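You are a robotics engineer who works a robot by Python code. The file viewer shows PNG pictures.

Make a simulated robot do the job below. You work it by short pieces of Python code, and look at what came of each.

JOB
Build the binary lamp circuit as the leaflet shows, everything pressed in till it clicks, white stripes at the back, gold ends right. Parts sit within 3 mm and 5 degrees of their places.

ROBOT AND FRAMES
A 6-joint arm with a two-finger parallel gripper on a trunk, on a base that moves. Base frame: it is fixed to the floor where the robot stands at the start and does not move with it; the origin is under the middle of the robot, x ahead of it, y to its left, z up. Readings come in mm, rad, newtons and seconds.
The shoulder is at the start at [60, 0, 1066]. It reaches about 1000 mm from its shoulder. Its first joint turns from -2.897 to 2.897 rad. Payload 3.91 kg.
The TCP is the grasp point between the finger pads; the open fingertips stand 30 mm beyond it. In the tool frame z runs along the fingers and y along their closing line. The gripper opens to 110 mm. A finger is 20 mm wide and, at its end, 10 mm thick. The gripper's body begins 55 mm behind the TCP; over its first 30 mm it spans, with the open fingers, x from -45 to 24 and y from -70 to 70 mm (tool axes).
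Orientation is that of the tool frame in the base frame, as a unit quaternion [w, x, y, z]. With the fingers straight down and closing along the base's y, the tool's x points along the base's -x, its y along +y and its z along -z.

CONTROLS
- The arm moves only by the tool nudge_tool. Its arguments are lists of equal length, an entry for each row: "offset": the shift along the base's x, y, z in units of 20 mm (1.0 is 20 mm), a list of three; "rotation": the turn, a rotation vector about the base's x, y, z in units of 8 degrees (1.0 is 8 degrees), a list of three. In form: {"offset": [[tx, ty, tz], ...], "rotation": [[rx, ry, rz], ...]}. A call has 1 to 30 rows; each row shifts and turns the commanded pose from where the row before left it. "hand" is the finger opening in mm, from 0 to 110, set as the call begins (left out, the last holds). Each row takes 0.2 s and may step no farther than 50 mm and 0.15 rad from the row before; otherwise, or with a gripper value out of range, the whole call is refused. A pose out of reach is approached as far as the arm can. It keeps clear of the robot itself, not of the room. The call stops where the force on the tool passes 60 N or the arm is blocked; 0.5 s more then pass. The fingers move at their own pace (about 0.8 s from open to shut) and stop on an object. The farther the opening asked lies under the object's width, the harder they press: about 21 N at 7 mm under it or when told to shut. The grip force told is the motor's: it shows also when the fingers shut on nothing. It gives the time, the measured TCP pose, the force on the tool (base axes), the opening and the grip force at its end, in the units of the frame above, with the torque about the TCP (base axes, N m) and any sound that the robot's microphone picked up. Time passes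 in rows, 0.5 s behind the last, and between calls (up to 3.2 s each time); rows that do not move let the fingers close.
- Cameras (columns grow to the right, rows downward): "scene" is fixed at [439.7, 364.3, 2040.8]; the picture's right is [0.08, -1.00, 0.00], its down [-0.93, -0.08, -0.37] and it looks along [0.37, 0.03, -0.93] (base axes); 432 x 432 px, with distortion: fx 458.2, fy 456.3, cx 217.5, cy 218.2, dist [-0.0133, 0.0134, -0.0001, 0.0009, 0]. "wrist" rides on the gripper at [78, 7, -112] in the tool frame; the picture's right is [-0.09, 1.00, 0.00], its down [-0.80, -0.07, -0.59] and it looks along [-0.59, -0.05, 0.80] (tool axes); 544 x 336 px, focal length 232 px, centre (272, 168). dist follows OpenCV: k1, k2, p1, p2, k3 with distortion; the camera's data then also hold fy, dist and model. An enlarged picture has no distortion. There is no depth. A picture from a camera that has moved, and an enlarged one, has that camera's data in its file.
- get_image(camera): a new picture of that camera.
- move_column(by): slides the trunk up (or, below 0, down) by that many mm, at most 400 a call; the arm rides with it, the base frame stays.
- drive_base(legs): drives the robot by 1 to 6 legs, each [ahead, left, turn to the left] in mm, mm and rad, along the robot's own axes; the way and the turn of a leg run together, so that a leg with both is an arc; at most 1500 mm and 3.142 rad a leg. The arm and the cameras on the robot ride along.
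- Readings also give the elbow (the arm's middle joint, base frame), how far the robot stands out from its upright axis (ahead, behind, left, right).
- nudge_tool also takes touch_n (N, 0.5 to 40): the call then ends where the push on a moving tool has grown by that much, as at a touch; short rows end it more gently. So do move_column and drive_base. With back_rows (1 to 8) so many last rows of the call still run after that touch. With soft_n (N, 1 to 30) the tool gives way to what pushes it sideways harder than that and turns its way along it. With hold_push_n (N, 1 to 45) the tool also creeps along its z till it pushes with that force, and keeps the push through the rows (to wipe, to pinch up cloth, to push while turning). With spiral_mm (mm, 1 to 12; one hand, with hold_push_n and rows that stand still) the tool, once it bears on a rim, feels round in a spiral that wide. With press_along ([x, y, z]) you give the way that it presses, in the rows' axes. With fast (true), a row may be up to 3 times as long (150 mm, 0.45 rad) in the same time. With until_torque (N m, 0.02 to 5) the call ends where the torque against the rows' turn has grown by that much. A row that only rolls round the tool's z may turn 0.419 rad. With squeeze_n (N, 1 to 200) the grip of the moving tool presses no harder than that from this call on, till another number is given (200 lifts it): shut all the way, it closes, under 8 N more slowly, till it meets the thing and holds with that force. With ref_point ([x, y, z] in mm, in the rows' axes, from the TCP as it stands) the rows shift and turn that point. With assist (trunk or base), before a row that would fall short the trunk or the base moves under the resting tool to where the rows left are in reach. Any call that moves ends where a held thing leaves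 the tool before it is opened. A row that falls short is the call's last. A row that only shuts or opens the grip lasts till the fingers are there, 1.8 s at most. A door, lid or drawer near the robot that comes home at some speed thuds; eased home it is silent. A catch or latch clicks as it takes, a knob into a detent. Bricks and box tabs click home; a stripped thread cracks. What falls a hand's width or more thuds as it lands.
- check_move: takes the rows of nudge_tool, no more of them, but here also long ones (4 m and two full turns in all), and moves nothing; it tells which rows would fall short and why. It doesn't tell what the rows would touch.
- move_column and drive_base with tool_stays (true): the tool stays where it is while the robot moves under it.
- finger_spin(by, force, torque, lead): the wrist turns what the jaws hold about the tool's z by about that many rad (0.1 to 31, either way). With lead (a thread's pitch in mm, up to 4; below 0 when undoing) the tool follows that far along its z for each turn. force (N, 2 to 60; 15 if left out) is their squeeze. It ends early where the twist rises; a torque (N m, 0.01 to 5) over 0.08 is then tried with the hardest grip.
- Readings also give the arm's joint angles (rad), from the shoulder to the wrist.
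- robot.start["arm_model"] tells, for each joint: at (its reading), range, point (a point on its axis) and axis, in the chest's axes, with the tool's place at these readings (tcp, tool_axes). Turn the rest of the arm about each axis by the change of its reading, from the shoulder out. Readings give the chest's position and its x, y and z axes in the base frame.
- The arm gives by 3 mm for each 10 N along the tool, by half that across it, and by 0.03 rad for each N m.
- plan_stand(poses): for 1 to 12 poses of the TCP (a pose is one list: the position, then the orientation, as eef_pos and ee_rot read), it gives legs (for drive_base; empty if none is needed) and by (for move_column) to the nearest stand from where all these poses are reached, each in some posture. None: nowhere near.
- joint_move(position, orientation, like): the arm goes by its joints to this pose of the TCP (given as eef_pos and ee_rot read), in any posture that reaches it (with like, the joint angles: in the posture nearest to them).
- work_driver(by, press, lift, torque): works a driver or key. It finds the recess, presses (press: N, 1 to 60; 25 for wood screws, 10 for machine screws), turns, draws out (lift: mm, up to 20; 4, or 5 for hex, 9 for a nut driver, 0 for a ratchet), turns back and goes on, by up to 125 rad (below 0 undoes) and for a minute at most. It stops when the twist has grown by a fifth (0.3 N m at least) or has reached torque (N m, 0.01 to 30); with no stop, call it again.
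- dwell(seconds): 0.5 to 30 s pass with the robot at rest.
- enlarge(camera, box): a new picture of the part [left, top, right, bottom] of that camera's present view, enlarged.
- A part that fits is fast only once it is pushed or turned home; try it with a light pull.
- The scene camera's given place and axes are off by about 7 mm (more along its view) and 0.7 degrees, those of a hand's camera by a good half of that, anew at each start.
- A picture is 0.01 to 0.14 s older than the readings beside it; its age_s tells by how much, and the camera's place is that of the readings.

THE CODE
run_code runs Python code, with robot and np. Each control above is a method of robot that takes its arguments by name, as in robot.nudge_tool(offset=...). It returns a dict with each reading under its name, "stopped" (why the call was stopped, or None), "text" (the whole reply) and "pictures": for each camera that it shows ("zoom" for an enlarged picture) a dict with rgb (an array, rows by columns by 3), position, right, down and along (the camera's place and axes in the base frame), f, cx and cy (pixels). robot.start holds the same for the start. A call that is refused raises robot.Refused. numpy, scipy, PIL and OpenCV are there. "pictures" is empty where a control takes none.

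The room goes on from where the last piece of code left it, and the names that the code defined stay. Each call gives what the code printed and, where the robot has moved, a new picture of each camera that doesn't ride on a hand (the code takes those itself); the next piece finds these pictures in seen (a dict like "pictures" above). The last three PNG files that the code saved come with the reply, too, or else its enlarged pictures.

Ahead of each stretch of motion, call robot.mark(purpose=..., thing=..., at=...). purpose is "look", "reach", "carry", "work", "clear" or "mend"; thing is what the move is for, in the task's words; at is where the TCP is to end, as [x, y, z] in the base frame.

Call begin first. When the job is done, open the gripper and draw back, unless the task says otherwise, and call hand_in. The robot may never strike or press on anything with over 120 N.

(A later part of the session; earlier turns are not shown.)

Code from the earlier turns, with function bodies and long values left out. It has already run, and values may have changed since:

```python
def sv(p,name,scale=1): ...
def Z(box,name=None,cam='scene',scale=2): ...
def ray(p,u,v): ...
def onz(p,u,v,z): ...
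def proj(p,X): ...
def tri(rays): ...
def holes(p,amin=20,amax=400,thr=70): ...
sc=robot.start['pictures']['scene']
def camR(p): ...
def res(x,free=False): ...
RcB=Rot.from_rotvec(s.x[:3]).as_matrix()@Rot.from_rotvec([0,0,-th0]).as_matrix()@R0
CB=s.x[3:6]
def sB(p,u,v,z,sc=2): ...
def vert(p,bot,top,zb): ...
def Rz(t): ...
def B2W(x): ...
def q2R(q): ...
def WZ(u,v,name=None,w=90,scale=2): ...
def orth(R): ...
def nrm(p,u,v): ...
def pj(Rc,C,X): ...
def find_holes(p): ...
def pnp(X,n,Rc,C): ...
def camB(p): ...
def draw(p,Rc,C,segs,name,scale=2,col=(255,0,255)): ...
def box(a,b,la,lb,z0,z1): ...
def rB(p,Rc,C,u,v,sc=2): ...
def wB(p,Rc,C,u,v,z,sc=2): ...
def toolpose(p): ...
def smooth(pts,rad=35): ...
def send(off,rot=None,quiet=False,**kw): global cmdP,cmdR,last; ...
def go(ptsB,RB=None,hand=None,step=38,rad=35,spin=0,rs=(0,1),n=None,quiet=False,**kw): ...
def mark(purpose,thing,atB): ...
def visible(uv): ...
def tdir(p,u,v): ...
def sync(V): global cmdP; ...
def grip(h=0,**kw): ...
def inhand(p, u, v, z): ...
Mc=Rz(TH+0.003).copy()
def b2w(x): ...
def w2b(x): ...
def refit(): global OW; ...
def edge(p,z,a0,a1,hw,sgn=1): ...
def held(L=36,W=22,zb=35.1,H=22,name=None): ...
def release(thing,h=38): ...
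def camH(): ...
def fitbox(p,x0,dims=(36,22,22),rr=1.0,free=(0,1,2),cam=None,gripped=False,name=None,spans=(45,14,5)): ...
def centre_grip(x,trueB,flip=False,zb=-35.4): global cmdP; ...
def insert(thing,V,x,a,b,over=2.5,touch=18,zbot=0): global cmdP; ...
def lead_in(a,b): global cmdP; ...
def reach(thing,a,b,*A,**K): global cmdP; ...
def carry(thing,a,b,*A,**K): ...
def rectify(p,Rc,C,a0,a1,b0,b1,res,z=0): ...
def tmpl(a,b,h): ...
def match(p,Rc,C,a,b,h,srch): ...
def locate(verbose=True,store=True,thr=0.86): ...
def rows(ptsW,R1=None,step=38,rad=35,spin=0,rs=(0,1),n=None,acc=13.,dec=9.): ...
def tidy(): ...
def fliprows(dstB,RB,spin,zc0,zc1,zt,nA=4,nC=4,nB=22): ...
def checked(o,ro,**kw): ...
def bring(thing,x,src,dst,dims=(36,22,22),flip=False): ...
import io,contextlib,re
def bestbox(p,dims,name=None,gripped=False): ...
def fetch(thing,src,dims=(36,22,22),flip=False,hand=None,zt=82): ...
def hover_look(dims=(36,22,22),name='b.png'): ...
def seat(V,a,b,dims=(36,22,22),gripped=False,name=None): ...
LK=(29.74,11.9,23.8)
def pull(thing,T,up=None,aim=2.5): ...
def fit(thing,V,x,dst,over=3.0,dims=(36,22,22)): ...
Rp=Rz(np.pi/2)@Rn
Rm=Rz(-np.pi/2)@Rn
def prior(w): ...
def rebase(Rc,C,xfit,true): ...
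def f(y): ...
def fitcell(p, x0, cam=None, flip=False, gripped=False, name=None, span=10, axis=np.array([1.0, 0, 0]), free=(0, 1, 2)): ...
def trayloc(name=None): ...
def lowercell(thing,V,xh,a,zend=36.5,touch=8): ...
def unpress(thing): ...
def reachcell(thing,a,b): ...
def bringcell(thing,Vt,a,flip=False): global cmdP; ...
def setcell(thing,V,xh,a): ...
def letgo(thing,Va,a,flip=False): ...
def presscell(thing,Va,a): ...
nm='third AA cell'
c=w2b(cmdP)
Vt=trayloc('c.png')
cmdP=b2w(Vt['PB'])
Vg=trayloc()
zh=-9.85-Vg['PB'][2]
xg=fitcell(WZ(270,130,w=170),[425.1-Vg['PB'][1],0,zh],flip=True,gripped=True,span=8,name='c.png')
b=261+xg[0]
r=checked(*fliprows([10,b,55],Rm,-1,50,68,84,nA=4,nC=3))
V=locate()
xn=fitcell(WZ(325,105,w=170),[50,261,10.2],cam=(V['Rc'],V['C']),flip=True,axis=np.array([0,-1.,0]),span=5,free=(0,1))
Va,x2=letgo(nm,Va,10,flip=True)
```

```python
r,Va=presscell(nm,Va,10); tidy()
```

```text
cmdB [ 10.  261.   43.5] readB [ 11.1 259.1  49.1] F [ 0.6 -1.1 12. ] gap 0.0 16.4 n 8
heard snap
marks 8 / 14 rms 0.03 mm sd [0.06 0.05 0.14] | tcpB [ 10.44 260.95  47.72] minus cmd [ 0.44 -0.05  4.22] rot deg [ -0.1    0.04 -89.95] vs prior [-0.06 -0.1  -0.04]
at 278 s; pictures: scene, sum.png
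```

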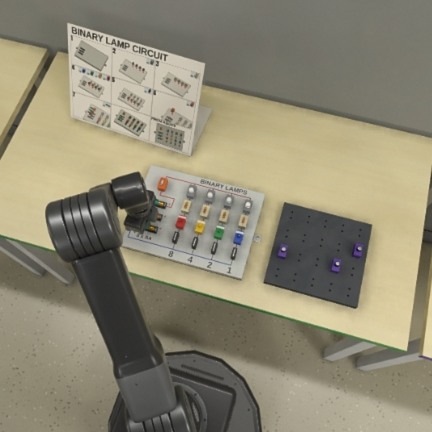

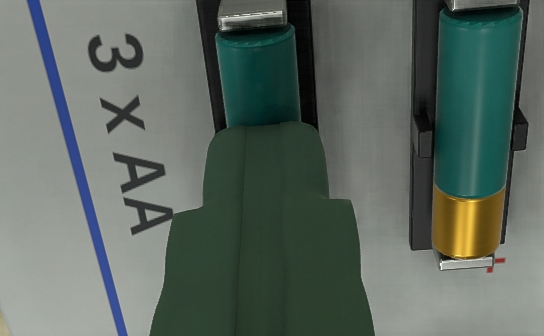

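```python
unpress(nm)
c=w2b(cmdP); mark('clear','finished circuit',[-110,400,200])
r=go([[c[0],c[1],120],[-110,400,200]],hand=80,rad=[(40,50)],step=42,quiet=True)
zF=Z([118,150,272,304],'a.png')
exp=[(150,b,(36,22,22)) for b in (0,57,114,171,261)]+[(a,b,(36,22,22)) for a in (100,50) for b in (0,57,114,171)]+[(0,b,LK) for b in (0,57,114,171)]
RcN=orth(camR(sc))
def scz(X,w=72):
    n=pj(RcB,CB,np.array(X,float))[0]; u,v=n[0]*sc['f']+sc['cx'],n[1]*sc['fy']+sc['cy']; return Z([round(u-w/2),round(v-w/2),round(u-w/2)+w,round(v-w/2)+w])
for a,b,d in exp:
    print((a,b),end=' '); buf=io.StringIO()
    with contextlib.redirect_stdout(buf): s=fitbox(scz([a,b,11]),[a,b,0],d,cam=(RcB,CB),free=(0,1,5),spans=(4,2))
    print((s[:2]-[a,b]).round(2),'yaw',np.degrees(s[5]).round(1))
p=scz([50,261,10],60); segs=[]
for a in (10,50,90):
    an=np.linspace(0,2*np.pi,25)
    for b in (237.25,252,286.1):
        P=np.c_[a+7.13*np.cos(an),np.full(25,b),10.3+7.13*np.sin(an)]; segs+=list(zip(P[:-1],P[1:]))
draw(p,RcB,CB,segs,'b.png')
p=scz([75,85,10],108); draw(p,RcB,CB,sum([box(a,b,d[0],d[1],0,d[2]) for a,b,d in exp],[]),'c.png')
```

```text
cmdB [ 10. 261.  58.] readB [ 12.1 261.2  58.3] F [-0.5 -0.4  0.8] gap 0.0 16.1 n 2
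  cmdB [-110.  400.  200.] readB [-108.2  399.3  199.8] F [ 0.1 -0.5 -0.2] gap 80.0 0.1 n 11
(150, 0) [0.07 0.14] yaw 0.9
(150, 57) [0.07 0.07] yaw 0.8
(150, 114) [0.12 0.03] yaw 0.7
(150, 171) [ 0.06 -0.02] yaw 0.8
(150, 261) [ 0.06 -0.03] yaw 1.3
(100, 0) [-0.25 -0.2 ] yaw 0.3
(100, 57) [-0.18 -0.15] yaw 1.1
(100, 114) [-0.16 -0.11] yaw 1.5
(100, 171) [-0.29 -0.37] yaw 1.0
(50, 0) [0.04 0.03] yaw 1.2
(50, 57) [ 0.01 -0.19] yaw 0.5
(50, 114) [-0.03 -0.07] yaw 1.6
(50, 171) [ 0.02 -0.2 ] yaw 0.7
(0, 0) [0.06 0.13] yaw 1.3
(0, 57) [ 0.02 -0.16] yaw 0.7
(0, 114) [-0.03 -0.14] yaw 0.7
(0, 171) [ 0.02 -0.11] yaw 0.7
at 282 s; pictures: scene, a.png, b.png, c.png
```

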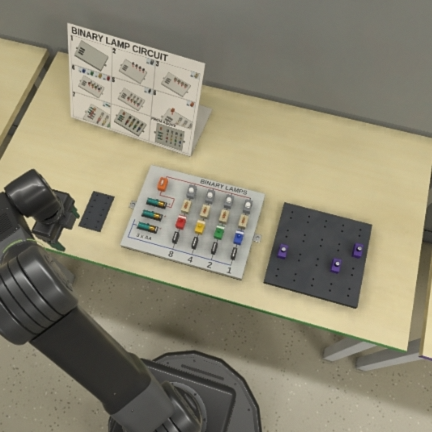

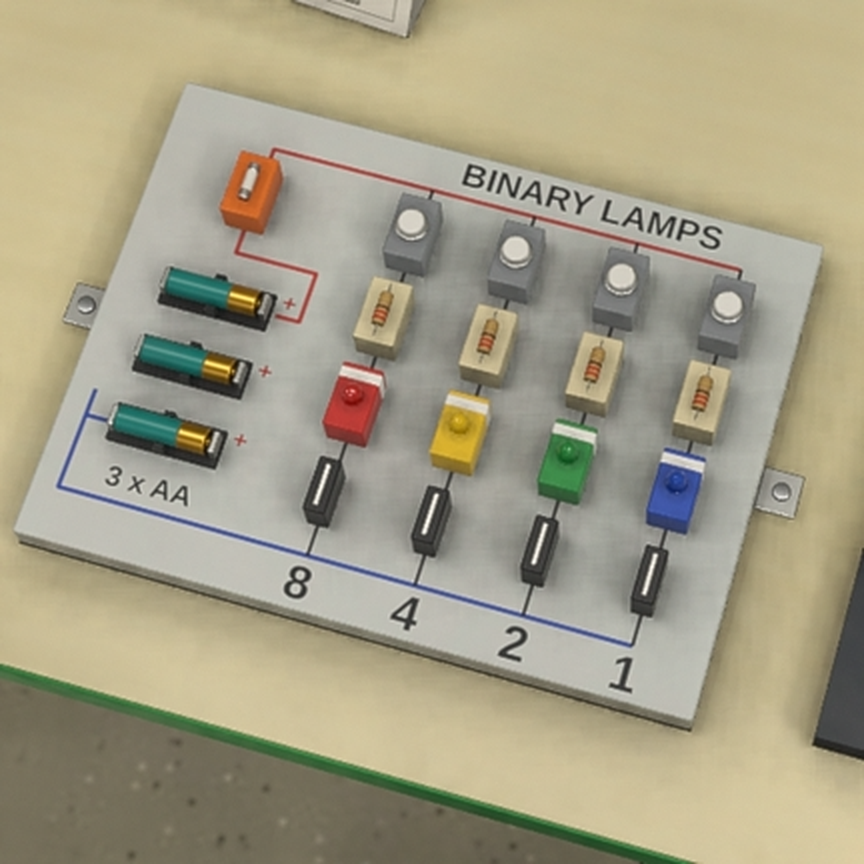

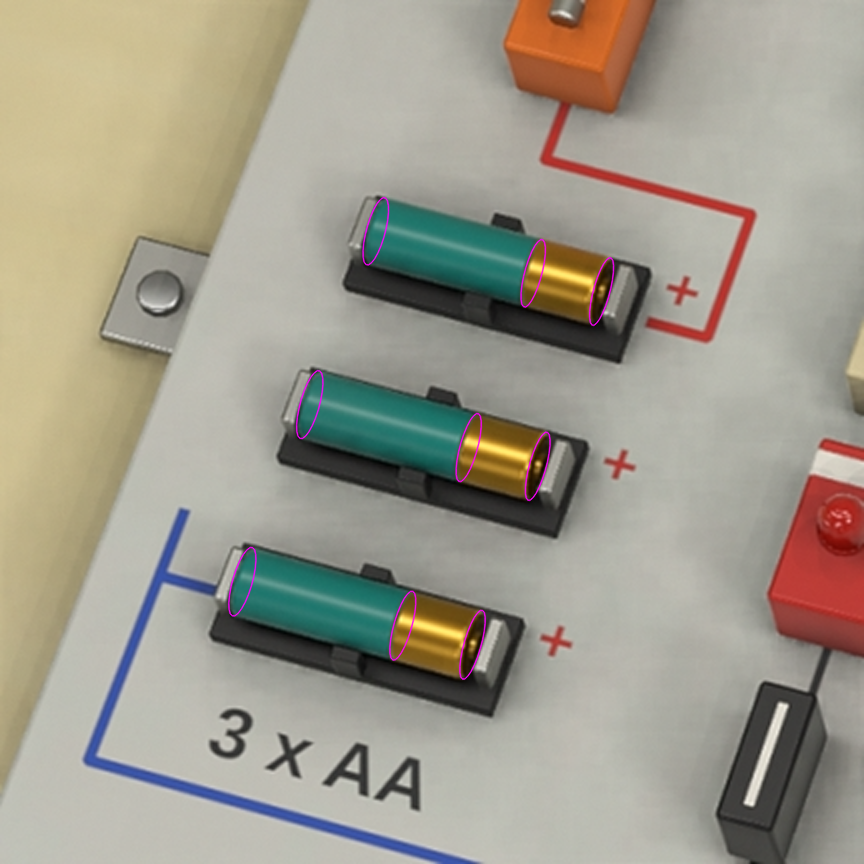

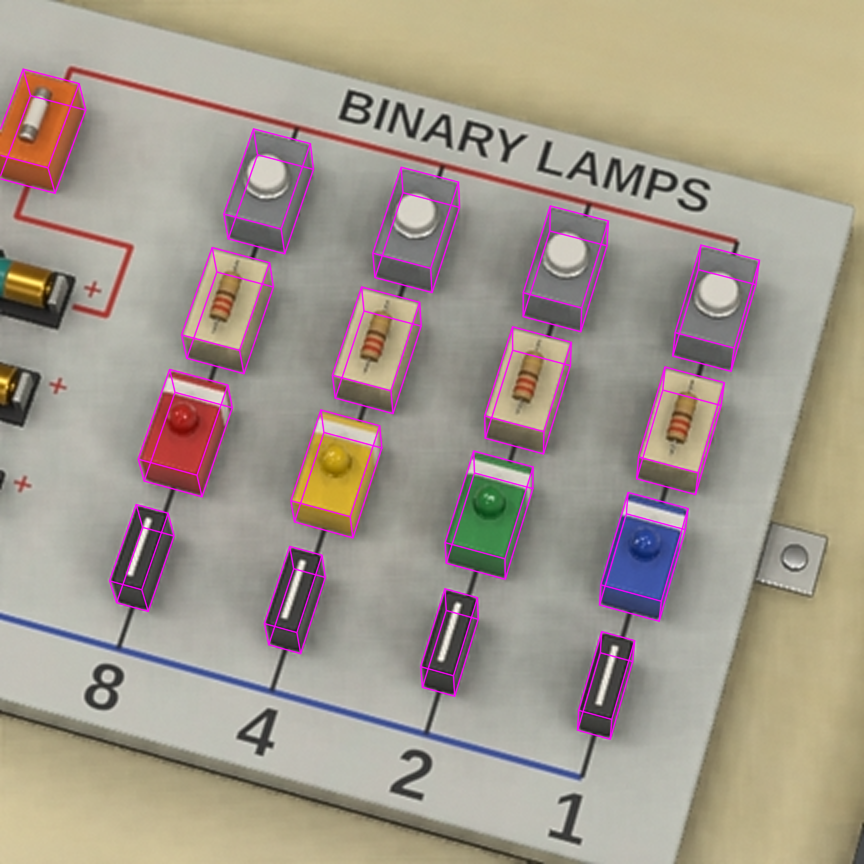

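Request:
hand_in()

```text
Handed in.
```

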